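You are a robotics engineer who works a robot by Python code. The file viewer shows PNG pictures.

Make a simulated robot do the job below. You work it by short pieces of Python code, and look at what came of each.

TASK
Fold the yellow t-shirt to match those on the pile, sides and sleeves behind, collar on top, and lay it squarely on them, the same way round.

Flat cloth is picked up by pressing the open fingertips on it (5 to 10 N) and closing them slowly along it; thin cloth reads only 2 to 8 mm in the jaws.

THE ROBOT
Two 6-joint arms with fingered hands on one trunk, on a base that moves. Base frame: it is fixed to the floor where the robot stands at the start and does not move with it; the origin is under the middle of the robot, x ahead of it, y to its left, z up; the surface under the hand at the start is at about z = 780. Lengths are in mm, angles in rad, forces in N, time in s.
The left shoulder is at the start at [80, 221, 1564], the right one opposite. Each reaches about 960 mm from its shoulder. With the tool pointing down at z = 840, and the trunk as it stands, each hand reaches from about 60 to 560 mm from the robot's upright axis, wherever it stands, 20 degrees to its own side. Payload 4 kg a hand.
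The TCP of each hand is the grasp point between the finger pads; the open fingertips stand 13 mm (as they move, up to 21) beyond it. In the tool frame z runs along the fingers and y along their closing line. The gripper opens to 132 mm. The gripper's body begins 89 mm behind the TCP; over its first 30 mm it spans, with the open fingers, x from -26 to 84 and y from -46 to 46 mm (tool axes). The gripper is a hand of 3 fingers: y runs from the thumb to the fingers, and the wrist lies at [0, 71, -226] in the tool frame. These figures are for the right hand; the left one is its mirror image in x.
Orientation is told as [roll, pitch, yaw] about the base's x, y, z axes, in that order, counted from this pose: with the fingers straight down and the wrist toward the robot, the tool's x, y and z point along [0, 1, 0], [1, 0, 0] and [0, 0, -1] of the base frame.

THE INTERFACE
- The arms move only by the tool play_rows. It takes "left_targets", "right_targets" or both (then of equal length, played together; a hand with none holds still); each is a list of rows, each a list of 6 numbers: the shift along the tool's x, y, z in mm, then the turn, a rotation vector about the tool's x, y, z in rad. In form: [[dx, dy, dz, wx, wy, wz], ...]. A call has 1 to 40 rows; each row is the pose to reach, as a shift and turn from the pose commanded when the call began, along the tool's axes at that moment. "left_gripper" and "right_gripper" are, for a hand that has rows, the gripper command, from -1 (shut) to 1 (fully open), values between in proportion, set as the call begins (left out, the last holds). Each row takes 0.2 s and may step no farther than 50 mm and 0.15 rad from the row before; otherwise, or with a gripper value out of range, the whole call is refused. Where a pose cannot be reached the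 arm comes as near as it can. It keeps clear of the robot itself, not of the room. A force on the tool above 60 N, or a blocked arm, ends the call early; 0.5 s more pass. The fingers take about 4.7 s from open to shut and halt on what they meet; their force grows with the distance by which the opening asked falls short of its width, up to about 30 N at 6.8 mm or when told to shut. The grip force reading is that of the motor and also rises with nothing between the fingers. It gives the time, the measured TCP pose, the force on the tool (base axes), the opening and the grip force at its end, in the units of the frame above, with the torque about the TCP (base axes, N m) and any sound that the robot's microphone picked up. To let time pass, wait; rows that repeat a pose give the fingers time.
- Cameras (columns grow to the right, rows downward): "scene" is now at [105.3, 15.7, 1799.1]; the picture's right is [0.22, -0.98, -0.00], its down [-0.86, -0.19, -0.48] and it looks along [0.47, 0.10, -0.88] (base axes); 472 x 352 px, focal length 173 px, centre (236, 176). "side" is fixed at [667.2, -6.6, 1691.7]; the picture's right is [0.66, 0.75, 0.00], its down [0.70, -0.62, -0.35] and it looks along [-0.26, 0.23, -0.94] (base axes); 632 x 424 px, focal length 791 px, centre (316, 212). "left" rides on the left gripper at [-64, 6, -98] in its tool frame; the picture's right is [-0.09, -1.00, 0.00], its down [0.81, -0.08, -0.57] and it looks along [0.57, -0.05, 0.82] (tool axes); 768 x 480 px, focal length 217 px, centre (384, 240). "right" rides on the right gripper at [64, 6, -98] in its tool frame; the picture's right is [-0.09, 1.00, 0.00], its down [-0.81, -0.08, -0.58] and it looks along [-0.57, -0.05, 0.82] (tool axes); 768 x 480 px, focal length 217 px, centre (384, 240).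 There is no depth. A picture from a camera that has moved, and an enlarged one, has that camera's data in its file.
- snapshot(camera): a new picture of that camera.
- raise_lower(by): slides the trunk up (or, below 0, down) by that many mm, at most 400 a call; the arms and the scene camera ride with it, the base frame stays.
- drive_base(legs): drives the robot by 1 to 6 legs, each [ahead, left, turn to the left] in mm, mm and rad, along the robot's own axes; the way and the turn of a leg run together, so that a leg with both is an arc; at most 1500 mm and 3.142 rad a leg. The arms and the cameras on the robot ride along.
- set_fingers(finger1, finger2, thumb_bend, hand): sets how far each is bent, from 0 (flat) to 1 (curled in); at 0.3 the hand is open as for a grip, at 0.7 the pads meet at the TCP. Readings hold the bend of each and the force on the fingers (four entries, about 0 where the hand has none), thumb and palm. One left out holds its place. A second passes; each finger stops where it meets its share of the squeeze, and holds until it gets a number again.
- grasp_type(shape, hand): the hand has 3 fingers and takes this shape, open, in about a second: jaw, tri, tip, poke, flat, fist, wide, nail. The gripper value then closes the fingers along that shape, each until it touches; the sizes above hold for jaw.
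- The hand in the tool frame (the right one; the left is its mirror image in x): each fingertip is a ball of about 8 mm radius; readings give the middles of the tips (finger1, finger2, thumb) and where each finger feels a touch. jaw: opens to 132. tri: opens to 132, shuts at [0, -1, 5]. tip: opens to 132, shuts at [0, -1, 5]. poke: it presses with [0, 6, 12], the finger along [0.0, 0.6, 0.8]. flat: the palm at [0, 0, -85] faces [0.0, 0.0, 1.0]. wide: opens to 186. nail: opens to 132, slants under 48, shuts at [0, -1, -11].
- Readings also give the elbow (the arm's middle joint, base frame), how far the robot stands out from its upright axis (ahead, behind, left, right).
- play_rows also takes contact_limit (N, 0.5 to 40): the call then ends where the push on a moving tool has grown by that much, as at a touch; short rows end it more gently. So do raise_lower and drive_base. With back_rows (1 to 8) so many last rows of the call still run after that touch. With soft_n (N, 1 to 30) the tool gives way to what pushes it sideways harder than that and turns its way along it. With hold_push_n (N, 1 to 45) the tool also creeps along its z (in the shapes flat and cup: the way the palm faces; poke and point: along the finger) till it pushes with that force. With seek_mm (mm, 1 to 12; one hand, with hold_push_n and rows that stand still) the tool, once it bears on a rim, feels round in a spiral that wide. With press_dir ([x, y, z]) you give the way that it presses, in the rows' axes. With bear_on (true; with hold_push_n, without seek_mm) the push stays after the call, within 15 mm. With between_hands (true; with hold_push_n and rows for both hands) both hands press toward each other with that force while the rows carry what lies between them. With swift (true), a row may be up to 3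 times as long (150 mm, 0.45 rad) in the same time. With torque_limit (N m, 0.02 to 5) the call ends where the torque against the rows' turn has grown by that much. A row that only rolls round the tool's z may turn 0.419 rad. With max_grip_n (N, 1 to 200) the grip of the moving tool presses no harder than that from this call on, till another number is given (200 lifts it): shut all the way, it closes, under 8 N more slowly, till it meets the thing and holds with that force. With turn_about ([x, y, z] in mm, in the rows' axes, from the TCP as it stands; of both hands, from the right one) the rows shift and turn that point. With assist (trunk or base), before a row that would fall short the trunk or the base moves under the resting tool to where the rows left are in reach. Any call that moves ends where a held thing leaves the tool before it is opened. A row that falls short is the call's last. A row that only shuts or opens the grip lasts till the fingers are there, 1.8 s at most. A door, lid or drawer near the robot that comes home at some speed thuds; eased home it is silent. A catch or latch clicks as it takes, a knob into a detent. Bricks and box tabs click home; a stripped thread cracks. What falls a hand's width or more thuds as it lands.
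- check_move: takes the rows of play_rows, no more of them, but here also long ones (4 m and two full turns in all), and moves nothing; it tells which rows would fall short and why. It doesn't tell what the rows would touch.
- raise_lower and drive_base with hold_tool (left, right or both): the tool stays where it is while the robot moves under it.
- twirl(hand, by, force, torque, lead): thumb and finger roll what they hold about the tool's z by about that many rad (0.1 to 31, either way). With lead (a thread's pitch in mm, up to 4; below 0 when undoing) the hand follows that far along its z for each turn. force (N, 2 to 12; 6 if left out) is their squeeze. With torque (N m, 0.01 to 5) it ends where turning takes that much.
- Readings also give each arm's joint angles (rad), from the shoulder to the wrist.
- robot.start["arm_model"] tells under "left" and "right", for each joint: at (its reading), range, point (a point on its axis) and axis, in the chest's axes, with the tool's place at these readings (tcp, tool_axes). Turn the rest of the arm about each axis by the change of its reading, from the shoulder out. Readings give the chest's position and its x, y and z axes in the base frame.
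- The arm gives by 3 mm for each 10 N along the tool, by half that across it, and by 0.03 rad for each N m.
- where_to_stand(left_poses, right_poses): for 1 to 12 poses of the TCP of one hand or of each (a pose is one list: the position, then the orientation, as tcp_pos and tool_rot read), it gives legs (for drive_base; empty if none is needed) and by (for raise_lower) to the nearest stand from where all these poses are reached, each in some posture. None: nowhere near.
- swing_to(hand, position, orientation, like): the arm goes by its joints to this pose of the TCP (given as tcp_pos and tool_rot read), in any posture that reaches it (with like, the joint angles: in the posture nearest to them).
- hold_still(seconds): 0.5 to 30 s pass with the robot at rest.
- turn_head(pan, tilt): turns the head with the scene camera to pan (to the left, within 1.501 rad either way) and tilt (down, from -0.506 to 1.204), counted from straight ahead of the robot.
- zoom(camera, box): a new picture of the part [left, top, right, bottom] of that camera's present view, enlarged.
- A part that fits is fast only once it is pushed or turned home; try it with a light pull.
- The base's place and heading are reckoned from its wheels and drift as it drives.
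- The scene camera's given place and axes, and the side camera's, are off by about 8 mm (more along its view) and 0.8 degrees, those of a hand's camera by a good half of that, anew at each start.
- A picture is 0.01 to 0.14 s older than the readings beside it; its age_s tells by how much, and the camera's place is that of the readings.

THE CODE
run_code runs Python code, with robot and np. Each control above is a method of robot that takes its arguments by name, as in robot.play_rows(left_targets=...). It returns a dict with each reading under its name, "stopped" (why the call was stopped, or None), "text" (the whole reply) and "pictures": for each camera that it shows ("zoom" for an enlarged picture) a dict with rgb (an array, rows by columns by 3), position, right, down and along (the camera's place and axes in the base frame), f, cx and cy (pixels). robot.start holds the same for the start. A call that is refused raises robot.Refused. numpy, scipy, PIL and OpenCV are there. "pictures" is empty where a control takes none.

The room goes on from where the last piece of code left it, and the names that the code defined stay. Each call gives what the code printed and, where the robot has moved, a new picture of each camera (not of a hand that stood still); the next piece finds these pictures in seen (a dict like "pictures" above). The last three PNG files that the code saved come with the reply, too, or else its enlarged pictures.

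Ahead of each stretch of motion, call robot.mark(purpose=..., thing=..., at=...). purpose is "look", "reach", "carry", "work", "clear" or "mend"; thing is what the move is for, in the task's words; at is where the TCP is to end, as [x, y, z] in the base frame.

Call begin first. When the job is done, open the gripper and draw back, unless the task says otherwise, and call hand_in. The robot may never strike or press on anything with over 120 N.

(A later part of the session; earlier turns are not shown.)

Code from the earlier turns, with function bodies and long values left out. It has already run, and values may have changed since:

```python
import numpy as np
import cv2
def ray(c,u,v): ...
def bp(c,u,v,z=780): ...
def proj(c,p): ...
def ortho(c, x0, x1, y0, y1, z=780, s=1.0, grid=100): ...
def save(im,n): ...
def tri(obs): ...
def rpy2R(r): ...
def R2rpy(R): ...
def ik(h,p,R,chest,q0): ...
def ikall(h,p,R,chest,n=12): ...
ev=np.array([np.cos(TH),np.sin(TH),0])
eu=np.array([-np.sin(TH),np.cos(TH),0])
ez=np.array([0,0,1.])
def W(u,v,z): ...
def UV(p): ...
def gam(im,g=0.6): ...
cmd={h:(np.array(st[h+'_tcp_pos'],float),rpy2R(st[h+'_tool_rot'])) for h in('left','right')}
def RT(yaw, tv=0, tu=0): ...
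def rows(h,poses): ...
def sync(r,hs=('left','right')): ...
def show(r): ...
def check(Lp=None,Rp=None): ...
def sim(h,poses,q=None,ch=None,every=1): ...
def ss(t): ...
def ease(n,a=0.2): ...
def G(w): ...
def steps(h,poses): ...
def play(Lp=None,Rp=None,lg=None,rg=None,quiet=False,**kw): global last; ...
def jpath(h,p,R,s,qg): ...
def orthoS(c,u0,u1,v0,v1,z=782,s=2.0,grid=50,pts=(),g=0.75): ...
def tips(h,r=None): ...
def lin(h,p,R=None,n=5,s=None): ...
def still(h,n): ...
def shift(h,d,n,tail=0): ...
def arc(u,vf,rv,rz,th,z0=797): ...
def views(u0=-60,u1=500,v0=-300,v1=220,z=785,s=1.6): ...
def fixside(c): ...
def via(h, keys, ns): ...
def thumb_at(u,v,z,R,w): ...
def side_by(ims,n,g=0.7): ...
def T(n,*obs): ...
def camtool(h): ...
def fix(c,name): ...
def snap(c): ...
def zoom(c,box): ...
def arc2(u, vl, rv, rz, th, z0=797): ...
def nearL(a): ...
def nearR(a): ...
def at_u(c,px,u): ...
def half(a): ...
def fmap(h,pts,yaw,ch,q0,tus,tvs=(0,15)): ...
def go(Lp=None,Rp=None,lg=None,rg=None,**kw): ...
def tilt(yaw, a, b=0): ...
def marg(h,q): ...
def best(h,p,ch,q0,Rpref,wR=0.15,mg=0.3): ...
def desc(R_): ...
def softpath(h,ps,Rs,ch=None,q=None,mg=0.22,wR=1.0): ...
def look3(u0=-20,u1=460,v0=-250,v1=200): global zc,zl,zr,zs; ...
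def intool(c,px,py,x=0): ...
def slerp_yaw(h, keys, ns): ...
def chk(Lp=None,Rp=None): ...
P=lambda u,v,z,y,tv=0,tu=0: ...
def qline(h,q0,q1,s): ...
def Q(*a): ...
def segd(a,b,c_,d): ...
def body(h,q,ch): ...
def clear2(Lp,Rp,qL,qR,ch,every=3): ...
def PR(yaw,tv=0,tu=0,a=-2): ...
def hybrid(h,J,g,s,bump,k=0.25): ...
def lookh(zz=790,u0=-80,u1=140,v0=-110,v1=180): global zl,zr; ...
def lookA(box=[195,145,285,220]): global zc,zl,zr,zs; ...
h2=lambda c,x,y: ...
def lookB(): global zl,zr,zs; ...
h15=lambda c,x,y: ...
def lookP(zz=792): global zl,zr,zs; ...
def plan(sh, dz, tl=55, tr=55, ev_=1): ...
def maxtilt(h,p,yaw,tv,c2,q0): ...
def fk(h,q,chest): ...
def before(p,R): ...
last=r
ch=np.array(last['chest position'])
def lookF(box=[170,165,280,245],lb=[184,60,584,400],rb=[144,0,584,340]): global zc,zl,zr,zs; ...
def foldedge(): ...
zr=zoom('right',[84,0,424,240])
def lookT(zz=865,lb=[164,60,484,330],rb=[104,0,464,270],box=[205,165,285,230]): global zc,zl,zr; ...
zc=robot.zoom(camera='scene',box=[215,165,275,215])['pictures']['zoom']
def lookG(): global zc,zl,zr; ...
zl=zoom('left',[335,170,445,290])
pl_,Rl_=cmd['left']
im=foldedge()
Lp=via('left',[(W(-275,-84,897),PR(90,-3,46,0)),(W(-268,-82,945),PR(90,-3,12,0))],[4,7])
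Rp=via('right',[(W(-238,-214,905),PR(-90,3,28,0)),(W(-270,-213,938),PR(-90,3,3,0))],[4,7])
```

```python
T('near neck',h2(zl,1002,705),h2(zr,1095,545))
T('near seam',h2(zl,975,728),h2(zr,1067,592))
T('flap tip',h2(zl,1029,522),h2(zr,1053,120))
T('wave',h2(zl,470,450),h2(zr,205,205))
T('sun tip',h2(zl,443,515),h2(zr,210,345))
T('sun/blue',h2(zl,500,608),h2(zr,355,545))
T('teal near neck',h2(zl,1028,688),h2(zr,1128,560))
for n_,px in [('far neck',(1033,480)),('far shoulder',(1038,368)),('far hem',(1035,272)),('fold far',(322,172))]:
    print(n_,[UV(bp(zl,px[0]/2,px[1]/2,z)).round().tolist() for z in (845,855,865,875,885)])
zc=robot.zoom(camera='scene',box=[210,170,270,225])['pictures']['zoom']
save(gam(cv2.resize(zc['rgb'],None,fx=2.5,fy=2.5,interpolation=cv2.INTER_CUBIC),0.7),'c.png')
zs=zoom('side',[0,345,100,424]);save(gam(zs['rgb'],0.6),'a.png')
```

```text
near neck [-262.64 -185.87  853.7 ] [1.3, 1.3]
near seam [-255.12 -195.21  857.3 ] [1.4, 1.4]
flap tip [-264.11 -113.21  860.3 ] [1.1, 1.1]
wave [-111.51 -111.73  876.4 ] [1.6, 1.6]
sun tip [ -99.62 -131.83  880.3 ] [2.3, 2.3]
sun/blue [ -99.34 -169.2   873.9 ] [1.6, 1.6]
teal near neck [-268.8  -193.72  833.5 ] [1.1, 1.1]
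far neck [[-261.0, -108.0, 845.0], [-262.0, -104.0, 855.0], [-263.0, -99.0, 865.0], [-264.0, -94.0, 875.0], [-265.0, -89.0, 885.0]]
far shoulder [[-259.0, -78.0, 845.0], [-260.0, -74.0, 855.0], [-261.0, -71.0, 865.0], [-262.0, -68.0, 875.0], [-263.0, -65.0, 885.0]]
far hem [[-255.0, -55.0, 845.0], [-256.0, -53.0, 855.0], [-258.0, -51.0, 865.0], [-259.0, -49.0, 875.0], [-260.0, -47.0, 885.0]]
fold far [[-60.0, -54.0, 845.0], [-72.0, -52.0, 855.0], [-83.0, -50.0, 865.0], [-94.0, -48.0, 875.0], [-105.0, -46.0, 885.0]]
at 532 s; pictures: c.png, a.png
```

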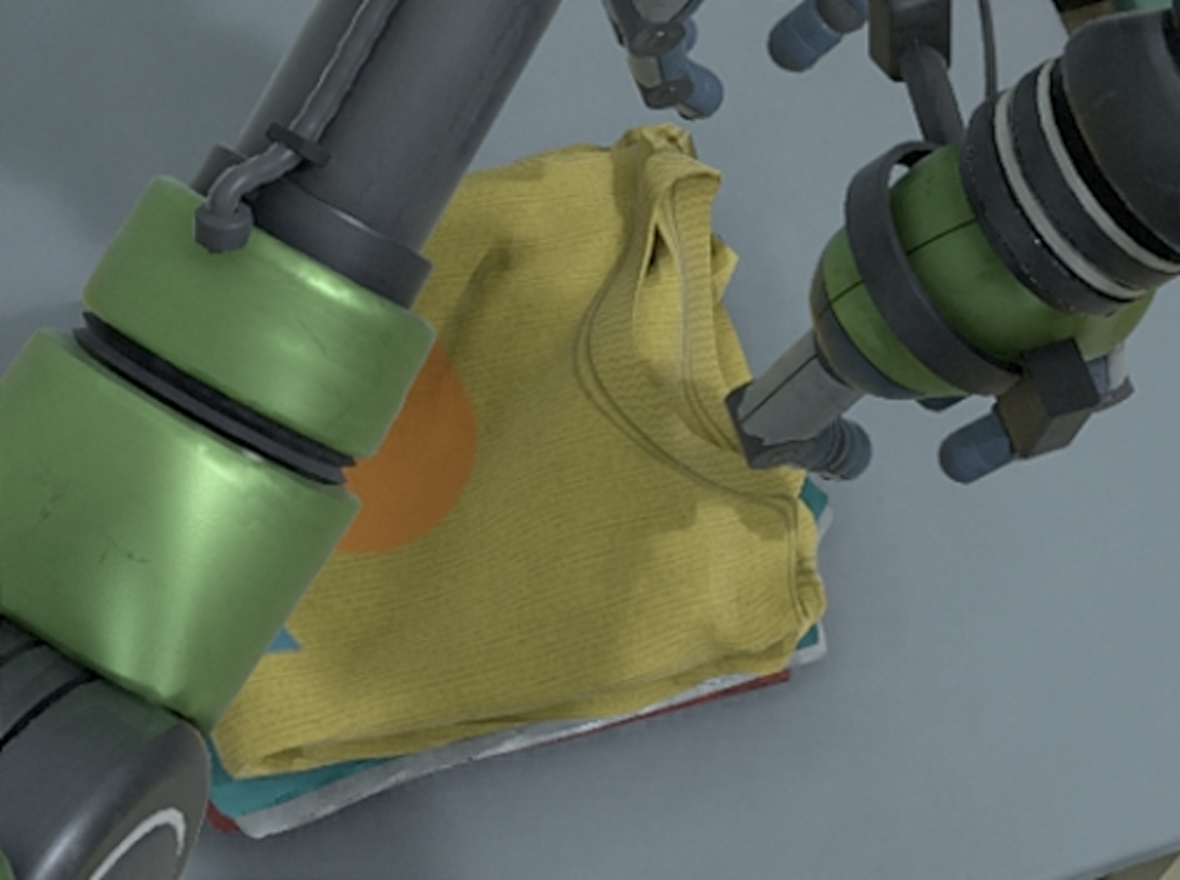

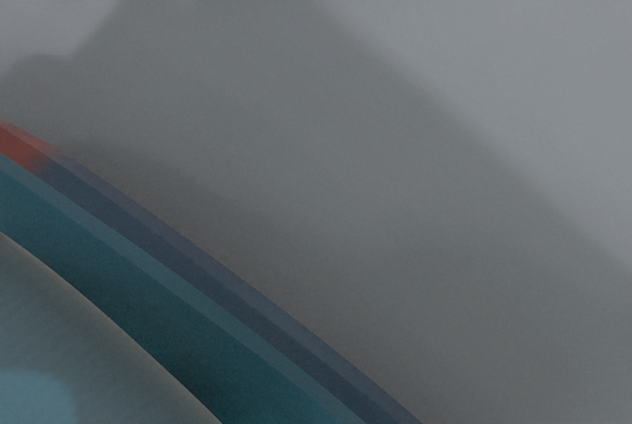

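```python
qL=np.array(last['left_joint angles']);qR=np.array(last['right_joint angles'])
for v_ in (-218,-175,-130,-85):
    print(v_,maxtilt('right',(-49,v_,872),-90,0,ch,Q(-.5,.2,1.4,1.2,-1.7,1.6)),maxtilt('right',(-235,v_,872),-90,0,ch,Q(-.2,.2,1.4,1.2,-1.7,1.6)))
Lp=via('left',[(W(-150,-10,975),PR(90,-3,8,0)),(W(-20,30,950),PR(90,-8,0,0))],[7,9])
Rp=via('right',[(W(-190,-215,945),PR(-90,2,22,0)),(W(-49,-214,918),PR(-90,0,53,0))],[7,9])
clear2(Lp,Rp,qL,qR,ch,3);chk(Lp,Rp)
```

```text
-218 70 40
-175 70 45
-130 60 50
-85 50 40
0 err 0 0 [-0.32  0.29  1.64  0.35 -1.58  2.5 ] [-0.3   0.05  1.88  0.82 -1.95  1.64] clr 15 hand cam dq 0.03 0.02
3 err 0 0 [-0.18  0.26  1.73  0.42 -1.66  2.4 ] [-0.31  0.05  1.86  0.96 -1.92  1.68] clr 55 hand cam dq 0.06 0.06
6 err 0 0 [-0.01  0.24  1.79  0.51 -1.74  2.29] [-0.33  0.04  1.81  1.13 -1.85  1.7 ] clr 103 hand cam dq 0.05 0.05
9 err 0 0 [ 0.15  0.21  1.81  0.61 -1.79  2.18] [-0.38  0.02  1.7   1.31 -1.75  1.66] clr 132 hand cam dq 0.06 0.07
12 err 0 0 [ 0.31  0.2   1.76  0.7  -1.83  2.07] [-0.46  0.03  1.52  1.52 -1.64  1.54] clr 153 up fing dq 0.05 0.06
15 err 0 0 [ 0.38  0.21  1.72  0.74 -1.86  2.02] [-0.51  0.05  1.41  1.62 -1.6   1.46] clr 143 up fing dq 0.01 0.01
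worst (np.float64(14.90864462845704), 'hand', 'cam', 0)
every row is in reach
left fingertips at the last pose, as now bent (base frame): [[566.0, -65.0, 944.0], [543.0, -71.0, 947.0], [563.0, -104.0, 947.0]]
right fingertips at the last pose, as now bent (base frame): [[343.0, -177.0, 902.0], [320.0, -182.0, 901.0], [326.0, -160.0, 930.0]]
at 532 s; pictures: scene, side
```

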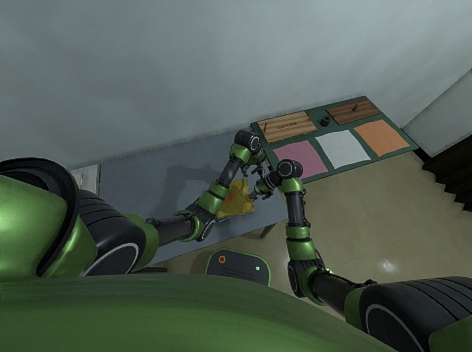

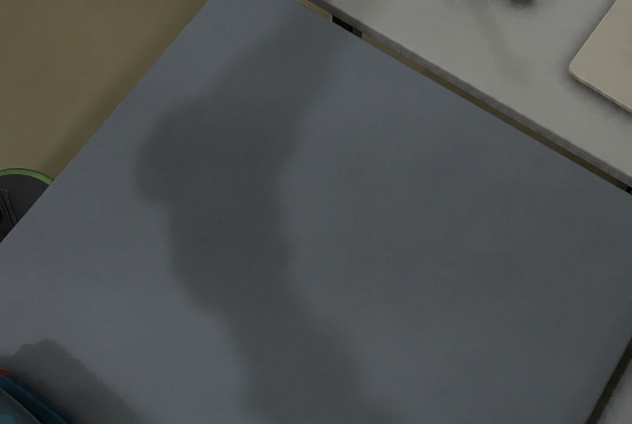

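```python
robot.mark(purpose='work',thing='yellow t-shirt',at=W(-50,-212,873).tolist())
Lp=via('left',[(W(-262,-80,935),PR(90,-3,-4,0)),(W(-259,-79,905),PR(90,-2,-14,0)),(W(-259,-79,867),PR(90,-2,-14,0))],[7,8,5])
Rp=via('right',[(W(-190,-216,942),PR(-90,3,24,0)),(W(-52,-212,915),PR(-90,0,53,0)),(W(-49,-212,877),PR(-90,0,53,0))],[6,9,5])
clear2(Lp,Rp,qL,qR,ch,3)
r=go(Lp,Rp)
if r: 
    print(tips('left').round(),tips('right').round())
    lookG()
```

```text
0 err 0 0 [-0.33  0.29  1.63  0.36 -1.56  2.5 ] [-0.3   0.05  1.88  0.83 -1.95  1.64] clr 12 hand cam dq 0.03 0.02
3 err 0 0 [-0.28  0.22  1.7   0.46 -1.48  2.46] [-0.3   0.04  1.84  1.03 -1.9   1.66] clr 16 hand cam dq 0.04 0.08
6 err 0 0 [-0.22  0.15  1.75  0.57 -1.38  2.39] [-0.33  0.02  1.77  1.22 -1.82  1.66] clr 18 hand cam dq 0.03 0.06
9 err 0 0 [-0.19  0.1   1.76  0.66 -1.3   2.32] [-0.4   0.02  1.63  1.41 -1.71  1.61] clr 19 hand cam dq 0.03 0.07
12 err 0 0 [-0.16  0.06  1.75  0.73 -1.23  2.24] [-0.48  0.04  1.47  1.58 -1.62  1.51] clr 30 hand cam dq 0.02 0.05
15 err 0 0 [-0.16  0.05  1.7   0.76 -1.18  2.19] [-0.5   0.06  1.37  1.62 -1.6   1.43] clr 35 hand cam dq 0.02 0.03
18 err 0 0 [-0.16  0.05  1.63  0.79 -1.13  2.13] [-0.51  0.08  1.26  1.62 -1.6   1.34] clr 36 hand cam dq 0.02 0.03
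19 err 0 0 [-0.16  0.05  1.62  0.79 -1.12  2.12] [-0.51  0.09  1.24  1.62 -1.6   1.33] clr 36 hand cam dq 0.01 0.01
worst (np.float64(12.197114861708954), 'hand', 'cam', 0)
t 536.5 stopped None chest [-8.1, -247.0, 1444.3]
left uvz [-260.56  -80.33  868.3 ] rot [  1.9  13.6 104.5] F [2.5, 0.3, 3.2] w 20.1 gf 0.0 q [-0.15, 0.037, 0.0, 1.646, 0.782, -1.136, 2.128]
   tips [[-12.4, 18.3, 5.1], [12.1, 16.6, 5.5], [0.1, -19.0, 4.2]] ff [0.0, 0.1, 0.0, 0.0, 0.0, 0.0]
right uvz [ -51.7  -213.16  878.7 ] rot [  0.6  53.  -75.5] F [2.7, -3.2, 5.0] w 18.2 gf 0.1 q [-0.52, 0.073, 0.0, 1.267, 1.62, -1.59, 1.335]
   tips [[11.0, 14.1, 4.2], [-11.7, 16.4, 5.5], [0.6, -18.3, 3.9]] ff [0.0, 0.1, 0.0, 0.0, 0.0, 0.0]
[[-244.  -68.  859.]
 [-246.  -93.  859.]
 [-280.  -80.  869.]] [[ -57. -202.  865.]
 [ -57. -225.  862.]
 [ -38. -213.  891.]]
at 537 s; pictures: scene, right, left, side, a.png, b.png, c.png
```

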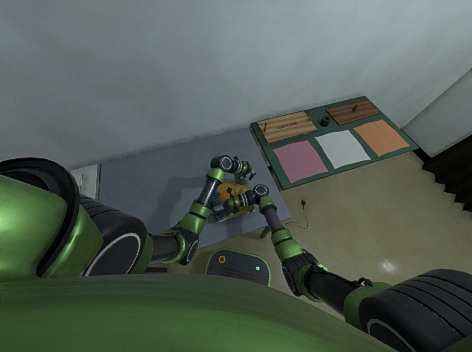

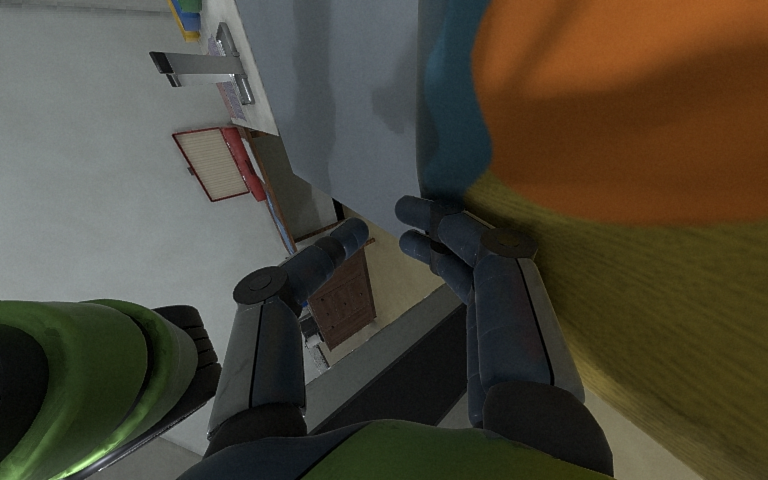

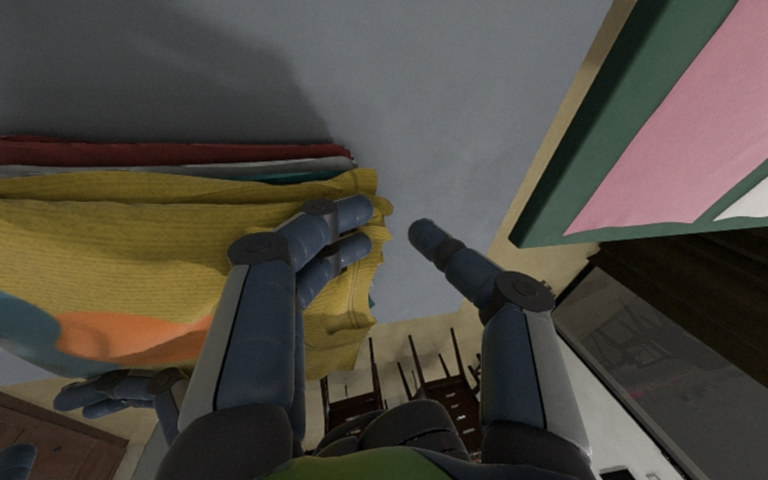

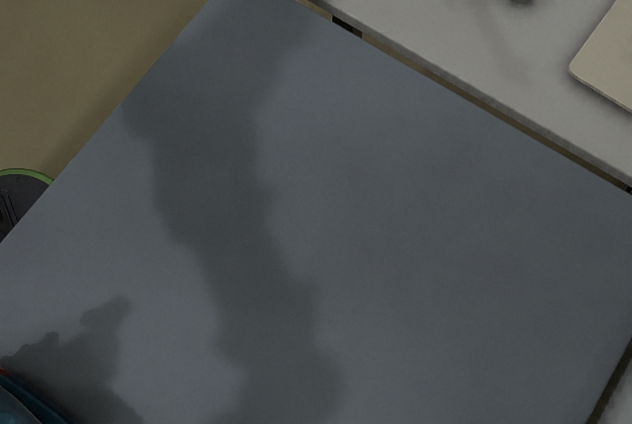

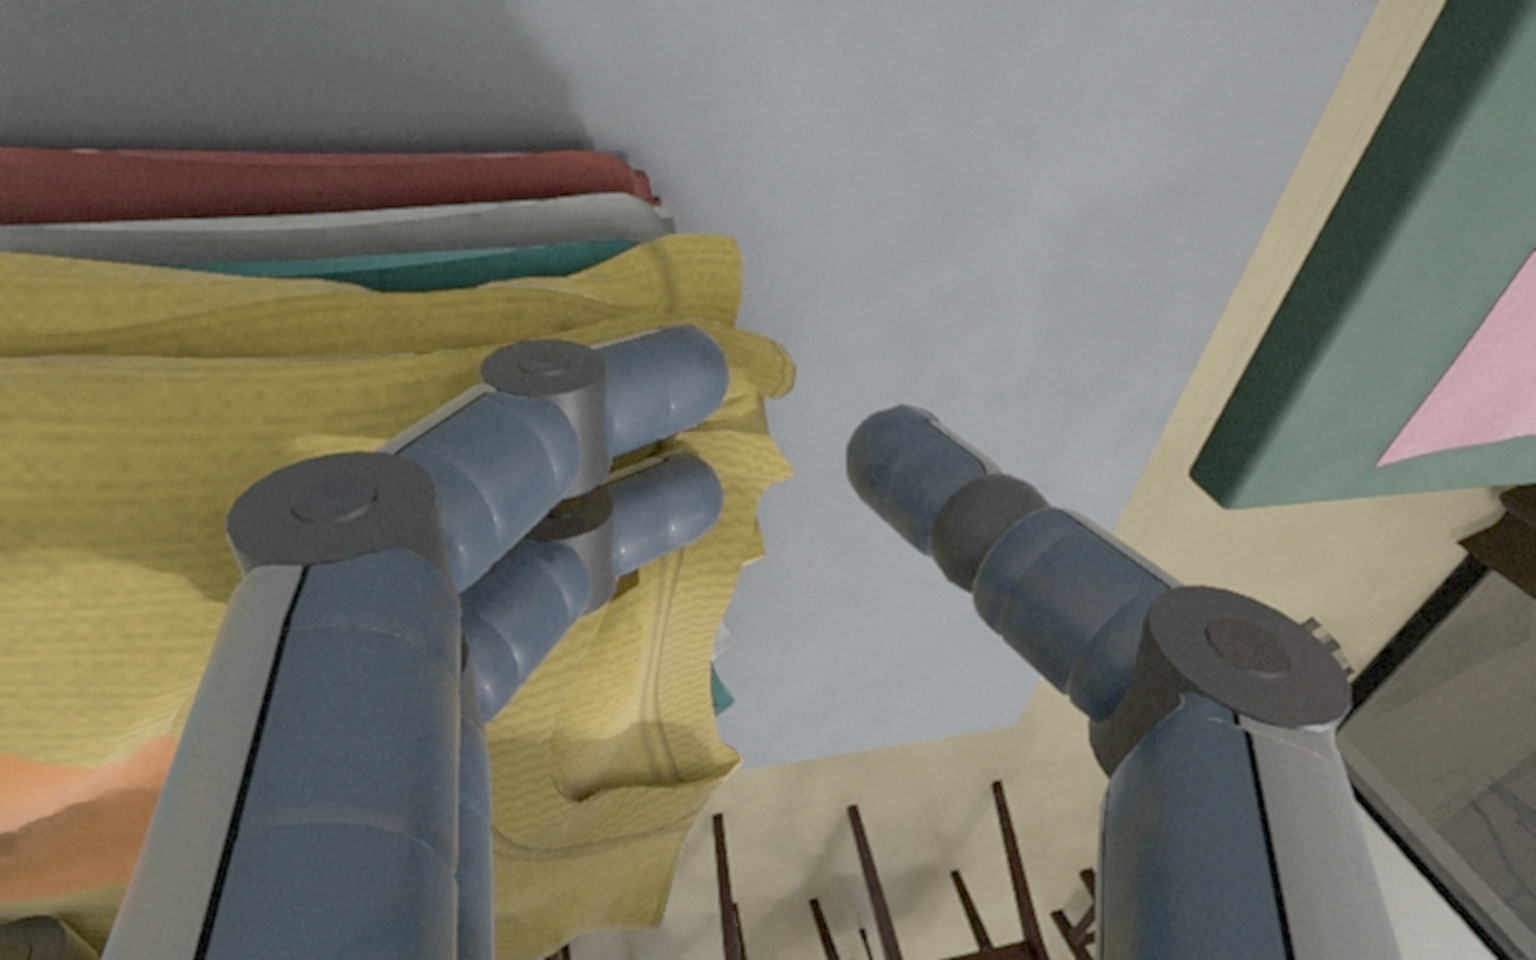

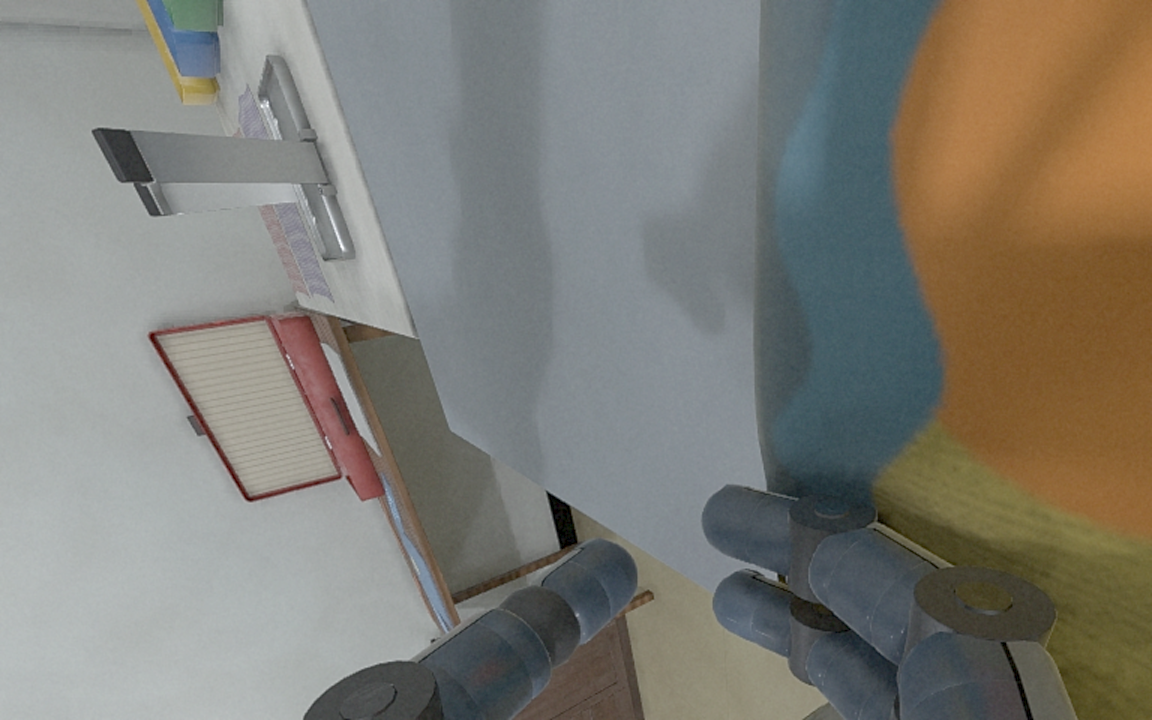

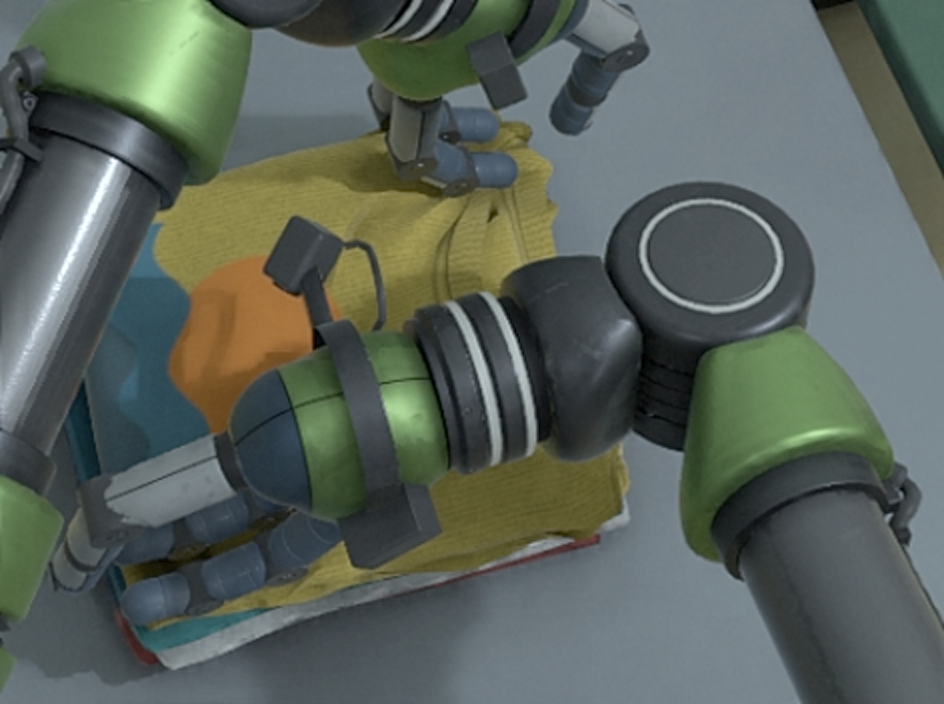

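```python
robot.mark(purpose='clear',thing='yellow t-shirt',at=list(W(-20,30,950)))
RL=cmd['left'][1];RR=cmd['right'][1]
Lp=via('left',[(W(-260,-80,905),RL),(W(-150,-10,975),PR(90,-5,-7,0)),(W(-20,30,950),PR(90,-8,0,0))],[4,5,6])
Rp=via('right',[(W(-52,-213,910),RR),(W(-52,-178,922),RR)],[4,4]);Rp=Rp+[Rp[-1]]*7
r=go(Lp,Rp)
zc=zoom('scene',[205,165,285,230]);zr=zoom('right',[104,0,564,340])
save(gam(zc['rgb'],0.8),'a.png');save(gam(zr['rgb'],0.6),'b.png')
```

```text
t 540.9 stopped None chest [-6.7, -246.4, 1444.1]
left uvz [-22.78  28.83 950.5 ] rot [  7.9   0.  104.4] F [2.5, -0.5, -0.9] w 20.1 gf 0.0 q [0.389, 0.201, 0.0, 1.749, 0.749, -1.864, 2.023]
   tips [[-12.4, 18.3, 5.1], [12.3, 18.1, 6.0], [0.1, -19.0, 4.2]] ff [0.0, 0.0, 0.0, 0.0, 0.0, 0.0]
right uvz [ -53.88 -179.26  922.5 ] rot [  0.3  53.1 -75.8] F [1.8, -2.6, 0.2] w 19.0 gf 0.0 q [-0.515, 0.133, 0.0, 1.328, 1.623, -1.59, 1.457]
   tips [[12.2, 17.4, 4.7], [-12.6, 17.6, 5.2], [0.6, -18.3, 3.9]] ff [0.2, 0.0, 0.1, 0.1, 0.1, 0.1]
at 541 s; pictures: scene, right, left, side, a.png, b.png
```

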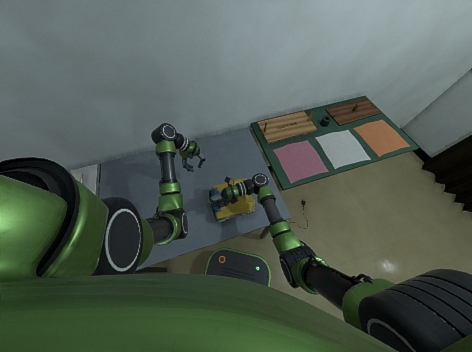

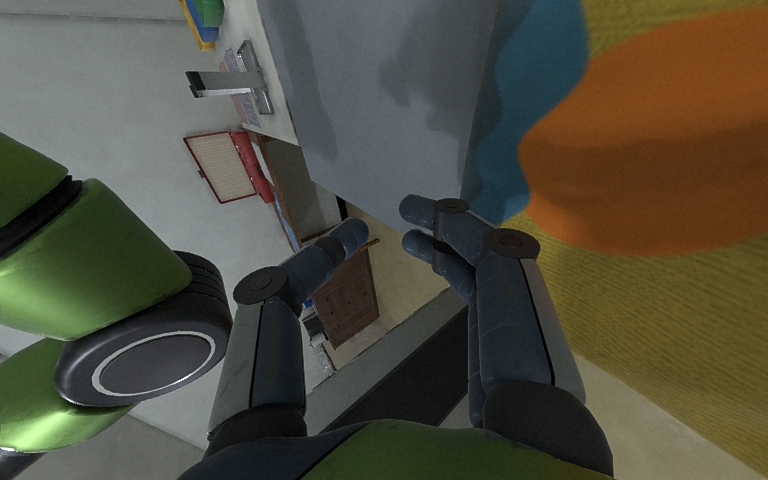

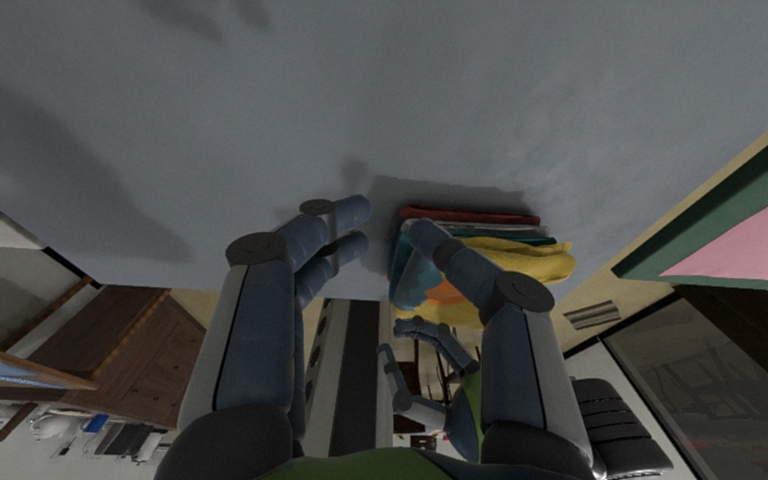

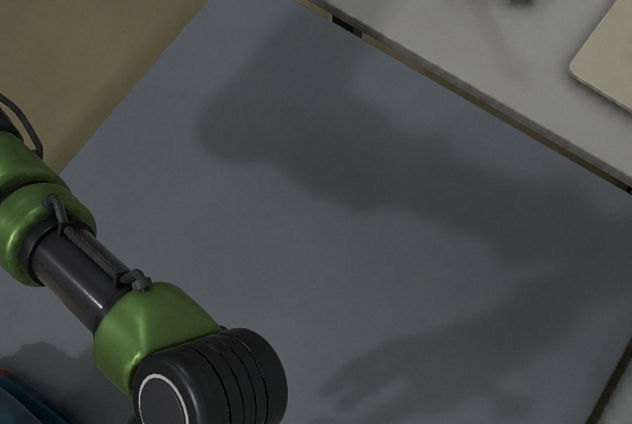

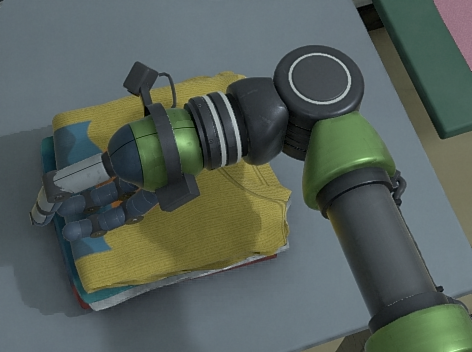

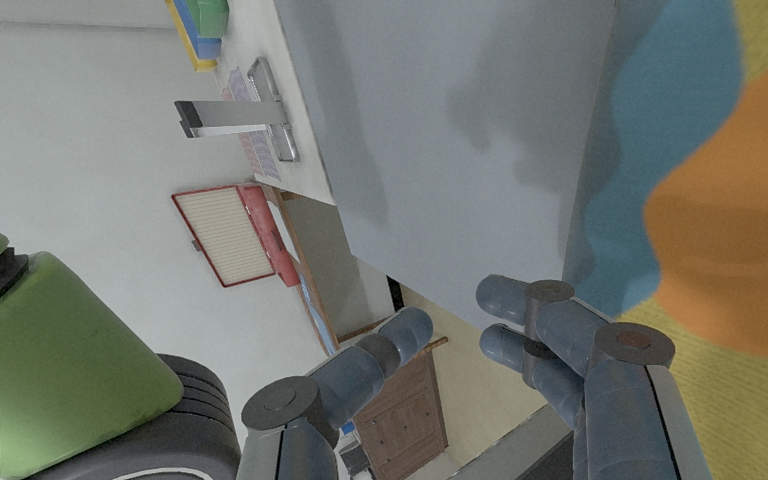

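```python
zl=zoom('left',[370,190,600,350])
save(gam(cv2.resize(zl['rgb'],None,fx=1.5,fy=1.5,interpolation=cv2.INTER_CUBIC),0.6),'a.png')
```

```text
at 541 s; pictures: a.png
```

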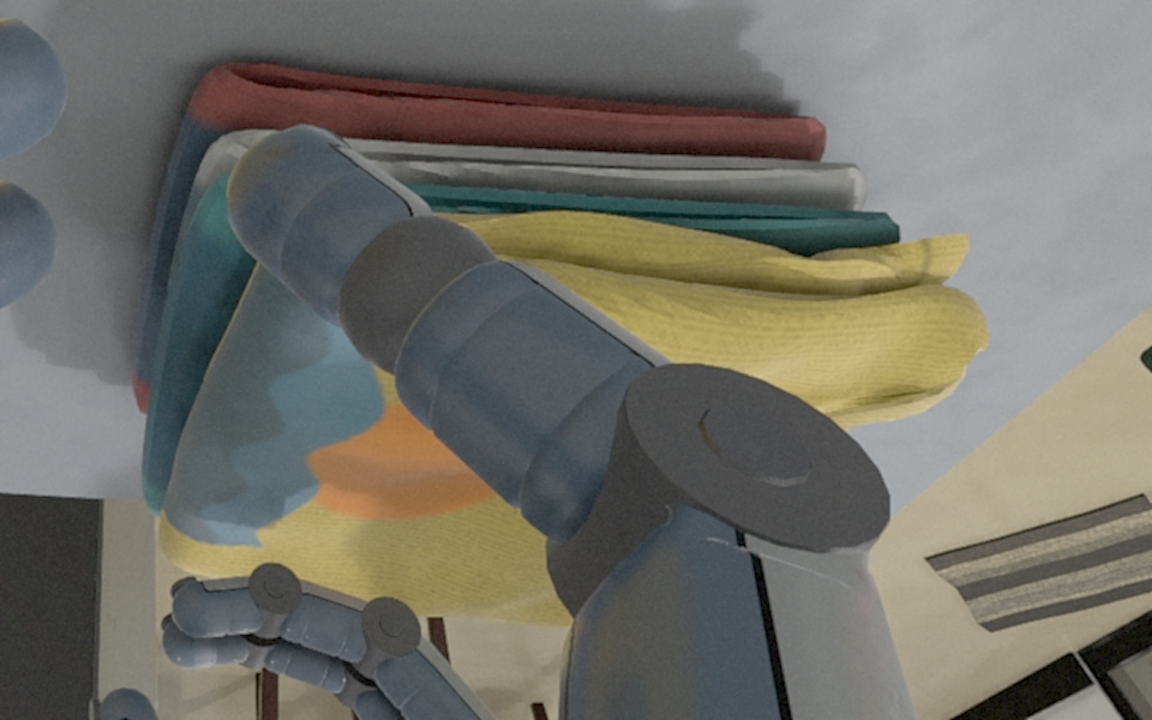

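```python
zr=zoom('right',[420,0,768,300])
print(zr['rgb'].shape,zl['rgb'].shape)
save(gam(zr['rgb'],0.6),'b.png')
sr=fix(seen['right'],'right')
T('orange tip',(zl,308/1.5,462/1.5),(sr,520,152))
T('wave end',(zl,262/1.5,530/1.5),(sr,527,207))
```

```text
(480, 768, 3) (480, 768, 3)
orange tip [ -92.29 -141.63  871.3 ] [2.2, 2.2]
wave end [ -92.17 -173.47  869.4 ] [12.0, 12.0]
at 541 s; pictures: b.png
```

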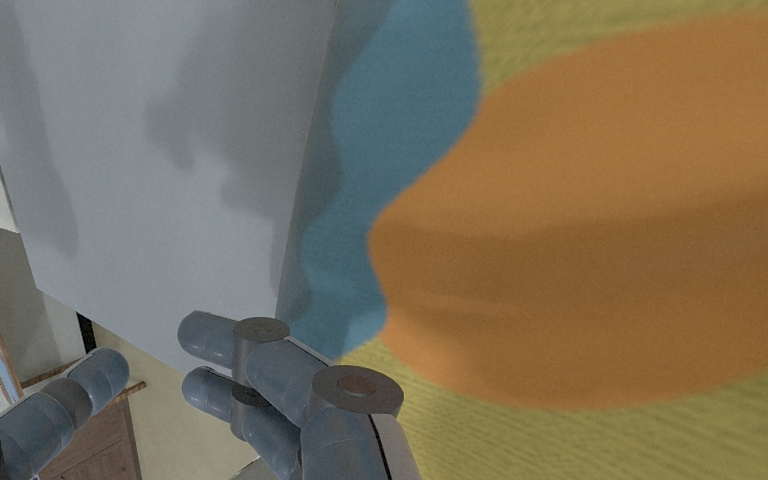

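```python
robot.mark(purpose='work',thing='yellow t-shirt',at=list(W(-56,-135,879)))
Rp=via('right',[(W(-56,-137,912),PR(-90,0,52,0)),(W(-56,-135,896),PR(-90,0,52,0))],[4,2])
r=go(None,Rp)
r=go(None,shift('right',[0,0,-17],5),contact_limit=4.5)
zl=zoom('left',[370,190,600,350])
save(gam(cv2.resize(zl['rgb'],None,fx=1.5,fy=1.5,interpolation=cv2.INTER_CUBIC),0.6),'a.png')
```

```text
t 542.7 stopped None chest [-6.4, -246.3, 1444.1]
left uvz [-22.78  28.83 950.4 ] rot [  7.9   0.  104.4] F [2.4, -0.2, -0.9] w 20.1 gf 0.0 q [0.389, 0.199, 0.0, 1.751, 0.749, -1.864, 2.025]
   tips [[-12.4, 18.3, 5.1], [12.3, 18.1, 6.0], [0.1, -19.0, 4.2]] ff [0.0, 0.0, 0.0, 0.1, 0.0, 0.0]
right uvz [ -57.48 -135.71  897.1 ] rot [  0.4  52.2 -75.6] F [1.9, -2.8, 0.3] w 19.0 gf 0.1 q [-0.511, 0.286, 0.0, 1.056, 1.604, -1.597, 1.335]
   tips [[12.2, 17.4, 4.7], [-12.6, 17.6, 5.2], [0.6, -18.3, 3.9]] ff [0.1, 0.0, 0.0, 0.0, 0.0, 0.1]
t 544.4 stopped None chest [-6.5, -246.3, 1444.1]
left uvz [-22.85  28.71 950.4 ] rot [  7.9   0.  104.4] F [2.4, -0.1, -0.8] w 20.1 gf 0.0 q [0.389, 0.199, 0.0, 1.751, 0.749, -1.864, 2.023]
   tips [[-12.4, 18.3, 5.1], [12.3, 18.1, 6.0], [0.1, -19.0, 4.2]] ff [0.1, 0.0, 0.1, 0.0, 0.0, 0.1]
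right uvz [ -58.18 -135.37  879.8 ] rot [  0.5  52.2 -75.6] F [1.8, -2.1, 2.3] w 18.6 gf 0.0 q [-0.51, 0.311, 0.0, 0.967, 1.602, -1.6, 1.271]
   tips [[12.2, 16.2, 4.8], [-12.6, 17.6, 5.2], [0.6, -18.3, 3.9]] ff [0.1, 0.0, 0.1, 0.1, 0.1, 0.1]
at 545 s; pictures: scene, right, side, a.png
```

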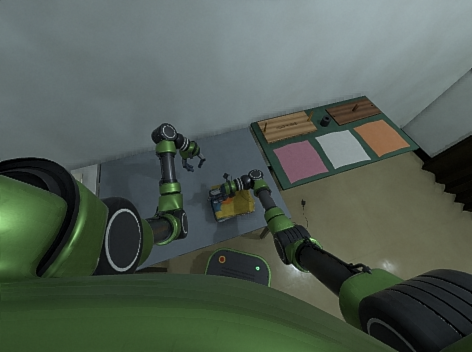

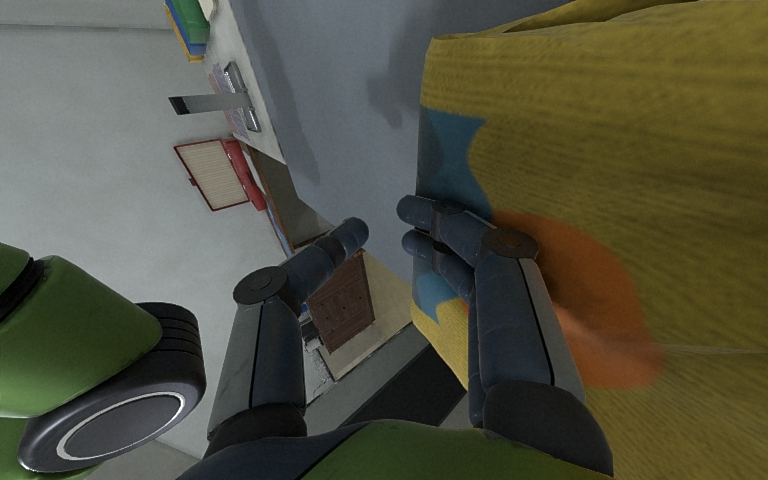

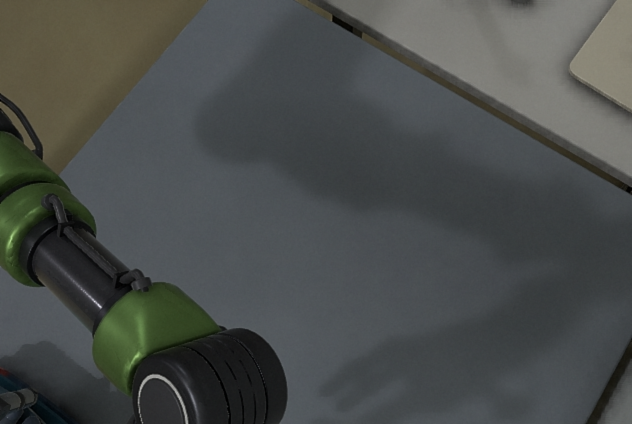

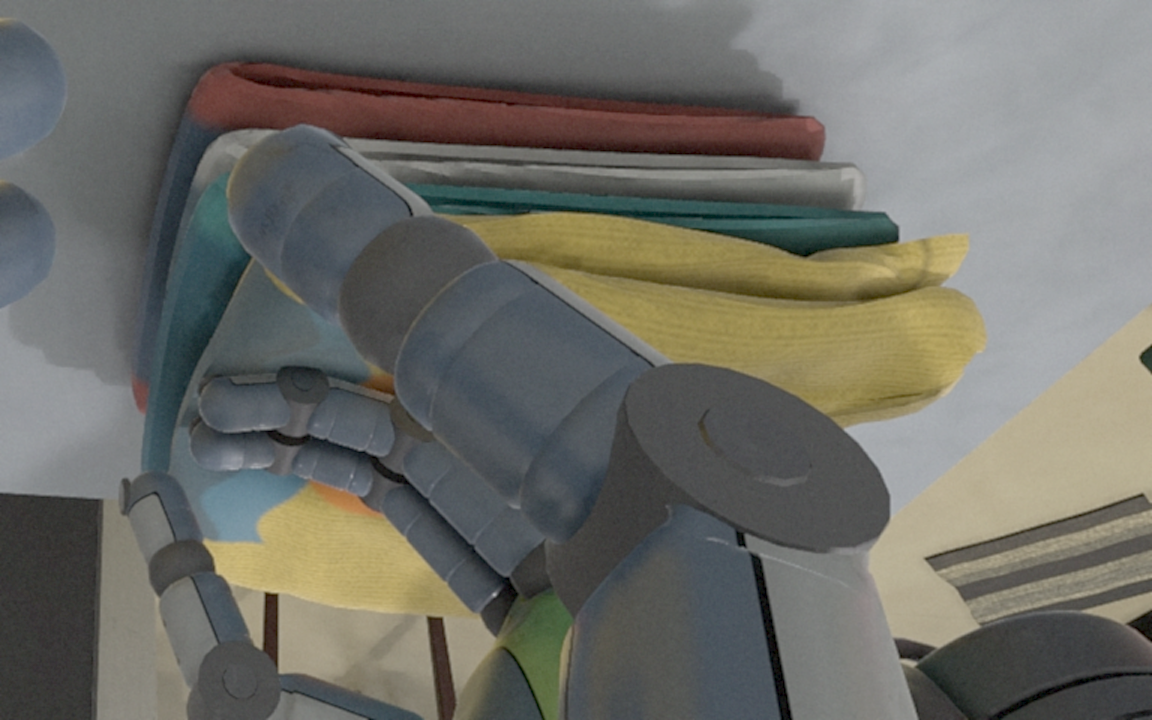

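```python
RR=cmd['right'][1]
Rp=via('right',[(W(-56,-135,925),RR),(W(-150,-200,1010),PR(-80,0,32,0)),(W(-370,-330,1040),PR(-55,0,5,0))],[4,5,9])
Lp=via('left',[(W(40,10,985),PR(80,-6,0,0)),(W(150,-90,1020),PR(55,0,0,0))],[8,10])
print(steps('right',Rp),steps('left',Lp))
chk(Lp,Rp)
qL=last['left_joints'] if 'left_joints' in last else None
print([k for k in last.keys()])
```

```text
(np.float64(38.06839089574313), 0.10229384312884662) (np.float64(20.732989887519935), 0.06081013361918284)
left hand would fall short: row 6, 7, 8, 9, 10, 11, 12, 13, 14, 15, 16, 17, 18 (row 6: joint 5 at its end (1 is at the shoulder); short by 7.0 mm and 0.017 rad; no clear posture reaches the last pose from here; it does with the base 0.0 mm ahead and 300.0 to the left; with assist the robot looks for a place from which the rows are in reach)
right hand would fall short: row 11, 12, 13, 14, 15, 16, 17, 18 (row 11: joint 5 at its end (1 is at the shoulder); short by 35.0 mm and 0.087 rad; no clear posture reaches the last pose from here; it does with the base 318.0 mm ahead and -318.0 to the left; with assist the robot looks for a place from which the rows are in reach)
left fingertips at the last pose, as now bent (base frame): [[419.0, 62.0, 1016.0], [396.0, 71.0, 1015.0], [394.0, 32.0, 1017.0]]
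right fingertips at the last pose, as now bent (base frame): [[316.0, -514.0, 1034.0], [301.0, -533.0, 1033.0], [282.0, -501.0, 1037.0]]
['stopped', 'text', 't', 'left_tcp_pos', 'left_tool_rot', 'left_force', 'left_ft_torque', 'left_grip_width', 'left_gripper_force', 'left_shape', 'left_bend', 'left_finger forces', 'left_fingertips', 'left_joint angles', 'left_elbow', 'right_tcp_pos', 'right_tool_rot', 'right_force', 'right_ft_torque', 'right_grip_width', 'right_gripper_force', 'right_shape', 'right_bend', 'right_finger forces', 'right_fingertips', 'right_joint angles', 'right_elbow', "right joints allow a turn about the tool's z of", 'trunk travel left (down, up)', 'robot x, y, heading', 'stands out', 'chest position', 'chest axes', 'head pan, tilt', 'pictures', 'ok']
at 545 s; pictures: scene, side
```

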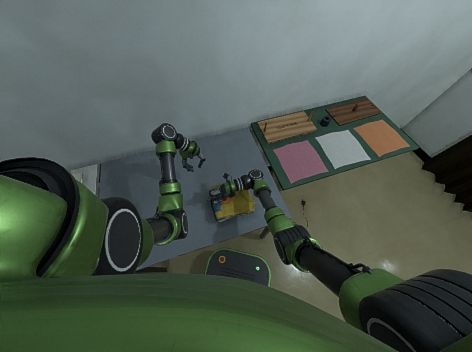

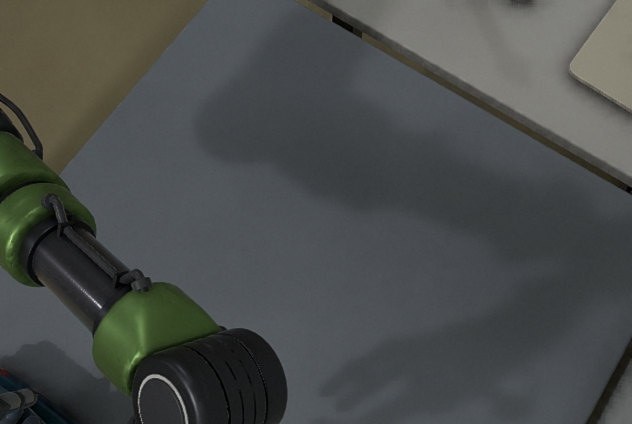

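```python
def tryit(h,keys,ns):
    pp=via(h,keys,ns)
    tx=robot.check_move(**{h+'_targets':rows(h,pp)})['text'].split('\n')[0]
    print(h,np.round(steps(h,pp),2),tx[:170]);return pp
for end in [(W(130,-20,950),PR(75,5,0,0)),(W(130,-20,960),PR(80,10,-10,0)),(W(120,0,950),PR(90,0,-10,0))]:
    tryit('left',[end],[16])
for mid,end in [((W(-150,-170,985),PR(-85,8,40,0)),(W(-390,-260,980),PR(-70,20,10,0))),
                ((W(-150,-170,985),PR(-85,8,40,0)),(W(-390,-260,980),PR(-70,30,0,0))),
                ((W(-150,-170,985),PR(-85,8,40,0)),(W(-400,-200,980),PR(-80,20,10,0))),
                ((W(-150,-170,985),PR(-85,8,40,0)),(W(-400,-200,960),PR(-80,10,0,0)))]:
    tryit('right',[(W(-56,-135,925),RR),mid,end],[4,4,9])
```

```text
left [14.75  0.03] left hand would fall short: row 9, 10, 11, 12, 13, 14, 15, 16 (row 9: joint 5 at its end (1 is at the shoulder); short by 7.0 mm and 0.017 rad; the last pose is in reach 
left [14.78  0.04] left hand would fall short: row 11, 12, 13, 14, 15, 16 (row 11: joint 5 at its end (1 is at the shoulder); short by 5.0 mm and 0.017 rad; the last pose is in reach with t
left [13.35  0.02] left hand would fall short: row 15, 16 (row 15: joint 5 at its end (1 is at the shoulder); short by 6.0 mm and 0.0 rad; the last pose is in reach with the trunk moved by 
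right [37.83  0.1 ] right hand would fall short: row 11, 12, 13, 14, 15, 16, 17 (row 11: joint 5 at its end (1 is at the shoulder); short by 20.0 mm and 0.052 rad; no clear posture reaches t
right [37.83  0.13] right hand would fall short: row 12, 13, 14, 15, 16, 17 (row 12: joint 5 at its end (1 is at the shoulder); short by 39.0 mm and 0.122 rad; the last pose is in reach with
right [37.18  0.1 ] right hand would fall short: row 12, 13, 14, 15, 16, 17 (row 12: joint 5 at its end (1 is at the shoulder); short by 31.0 mm and 0.07 rad; the last pose is in reach with 
right [37.38  0.11] right hand would fall short: row 12, 13, 14, 15, 16, 17 (row 12: joint 5 at its end (1 is at the shoulder); short by 39.0 mm and 0.105 rad; the last pose is in reach with
at 545 s; pictures: scene, side
```

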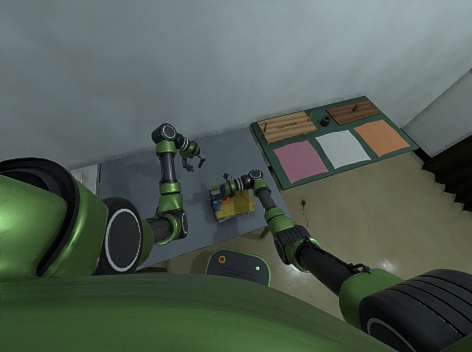

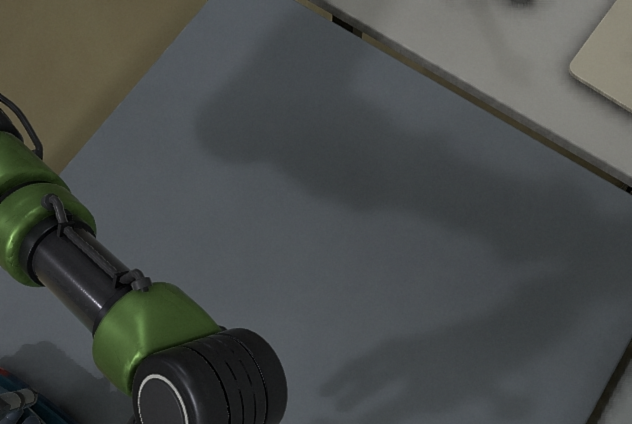

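```python
for mid,end in [((W(-160,-170,985),PR(-85,5,22,0)),(W(-400,-240,1000),PR(-70,10,-25,0))),
                ((W(-160,-170,985),PR(-85,5,22,0)),(W(-400,-240,1000),PR(-60,0,-25,0))),
                ((W(-160,-170,985),PR(-85,5,22,0)),(W(-400,-240,1000),PR(-50,15,-20,0))),
                ((W(-160,-170,985),PR(-85,5,22,0)),(W(-380,-300,980),PR(-60,0,-20,0)))]:
    tryit('right',[(W(-56,-135,925),RR),mid,end],[4,6,10])
for end in [(W(130,-20,980),PR(75,5,20,0)),(W(130,-40,980),PR(70,0,25,0)),(W(100,-40,970),PR(70,0,15,0))]:
    tryit('left',[end],[16])
```

```text
right [33.43  0.12] right hand would fall short: row 13, 14, 15, 16, 17, 18, 19, 20 (row 13: joint 5 at its end (1 is at the shoulder); short by 18.0 mm and 0.07 rad; the last pose is in rea
right [33.43  0.12] right hand would fall short: row 13, 14, 15, 16, 17, 18, 19, 20 (row 13: joint 5 at its end (1 is at the shoulder); short by 32.0 mm and 0.122 rad; no clear posture reach
right [33.43  0.13] right hand would fall short: row 13, 14, 15, 16, 17, 18, 19, 20 (row 13: joint 5 at its end (1 is at the shoulder); short by 28.0 mm and 0.105 rad; no clear posture reach
right [34.15  0.12] right hand would fall short: row 13, 14, 15, 16, 17, 18, 19, 20 (row 13: joint 5 at its end (1 is at the shoulder); short by 28.0 mm and 0.087 rad; no clear posture reach
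left [15.01  0.04] left hand would fall short: row 8, 9, 10, 11, 12, 13, 14, 15, 16 (row 8: joint 5 at its end (1 is at the shoulder); short by 17.0 mm and 0.052 rad; the last pose is in re
left [15.69  0.05] left hand would fall short: row 6, 7, 8, 9, 10, 11, 12, 13, 14, 15, 16 (row 6: joint 5 at its end (1 is at the shoulder); short by 7.0 mm and 0.017 rad; the last pose is 
left [13.09  0.04] left hand would fall short: row 7, 8, 9, 10, 11, 12, 13, 14, 15, 16 (row 7: joint 5 at its end (1 is at the shoulder); short by 8.0 mm and 0.017 rad; the last pose is in
at 545 s; pictures: scene, side
```

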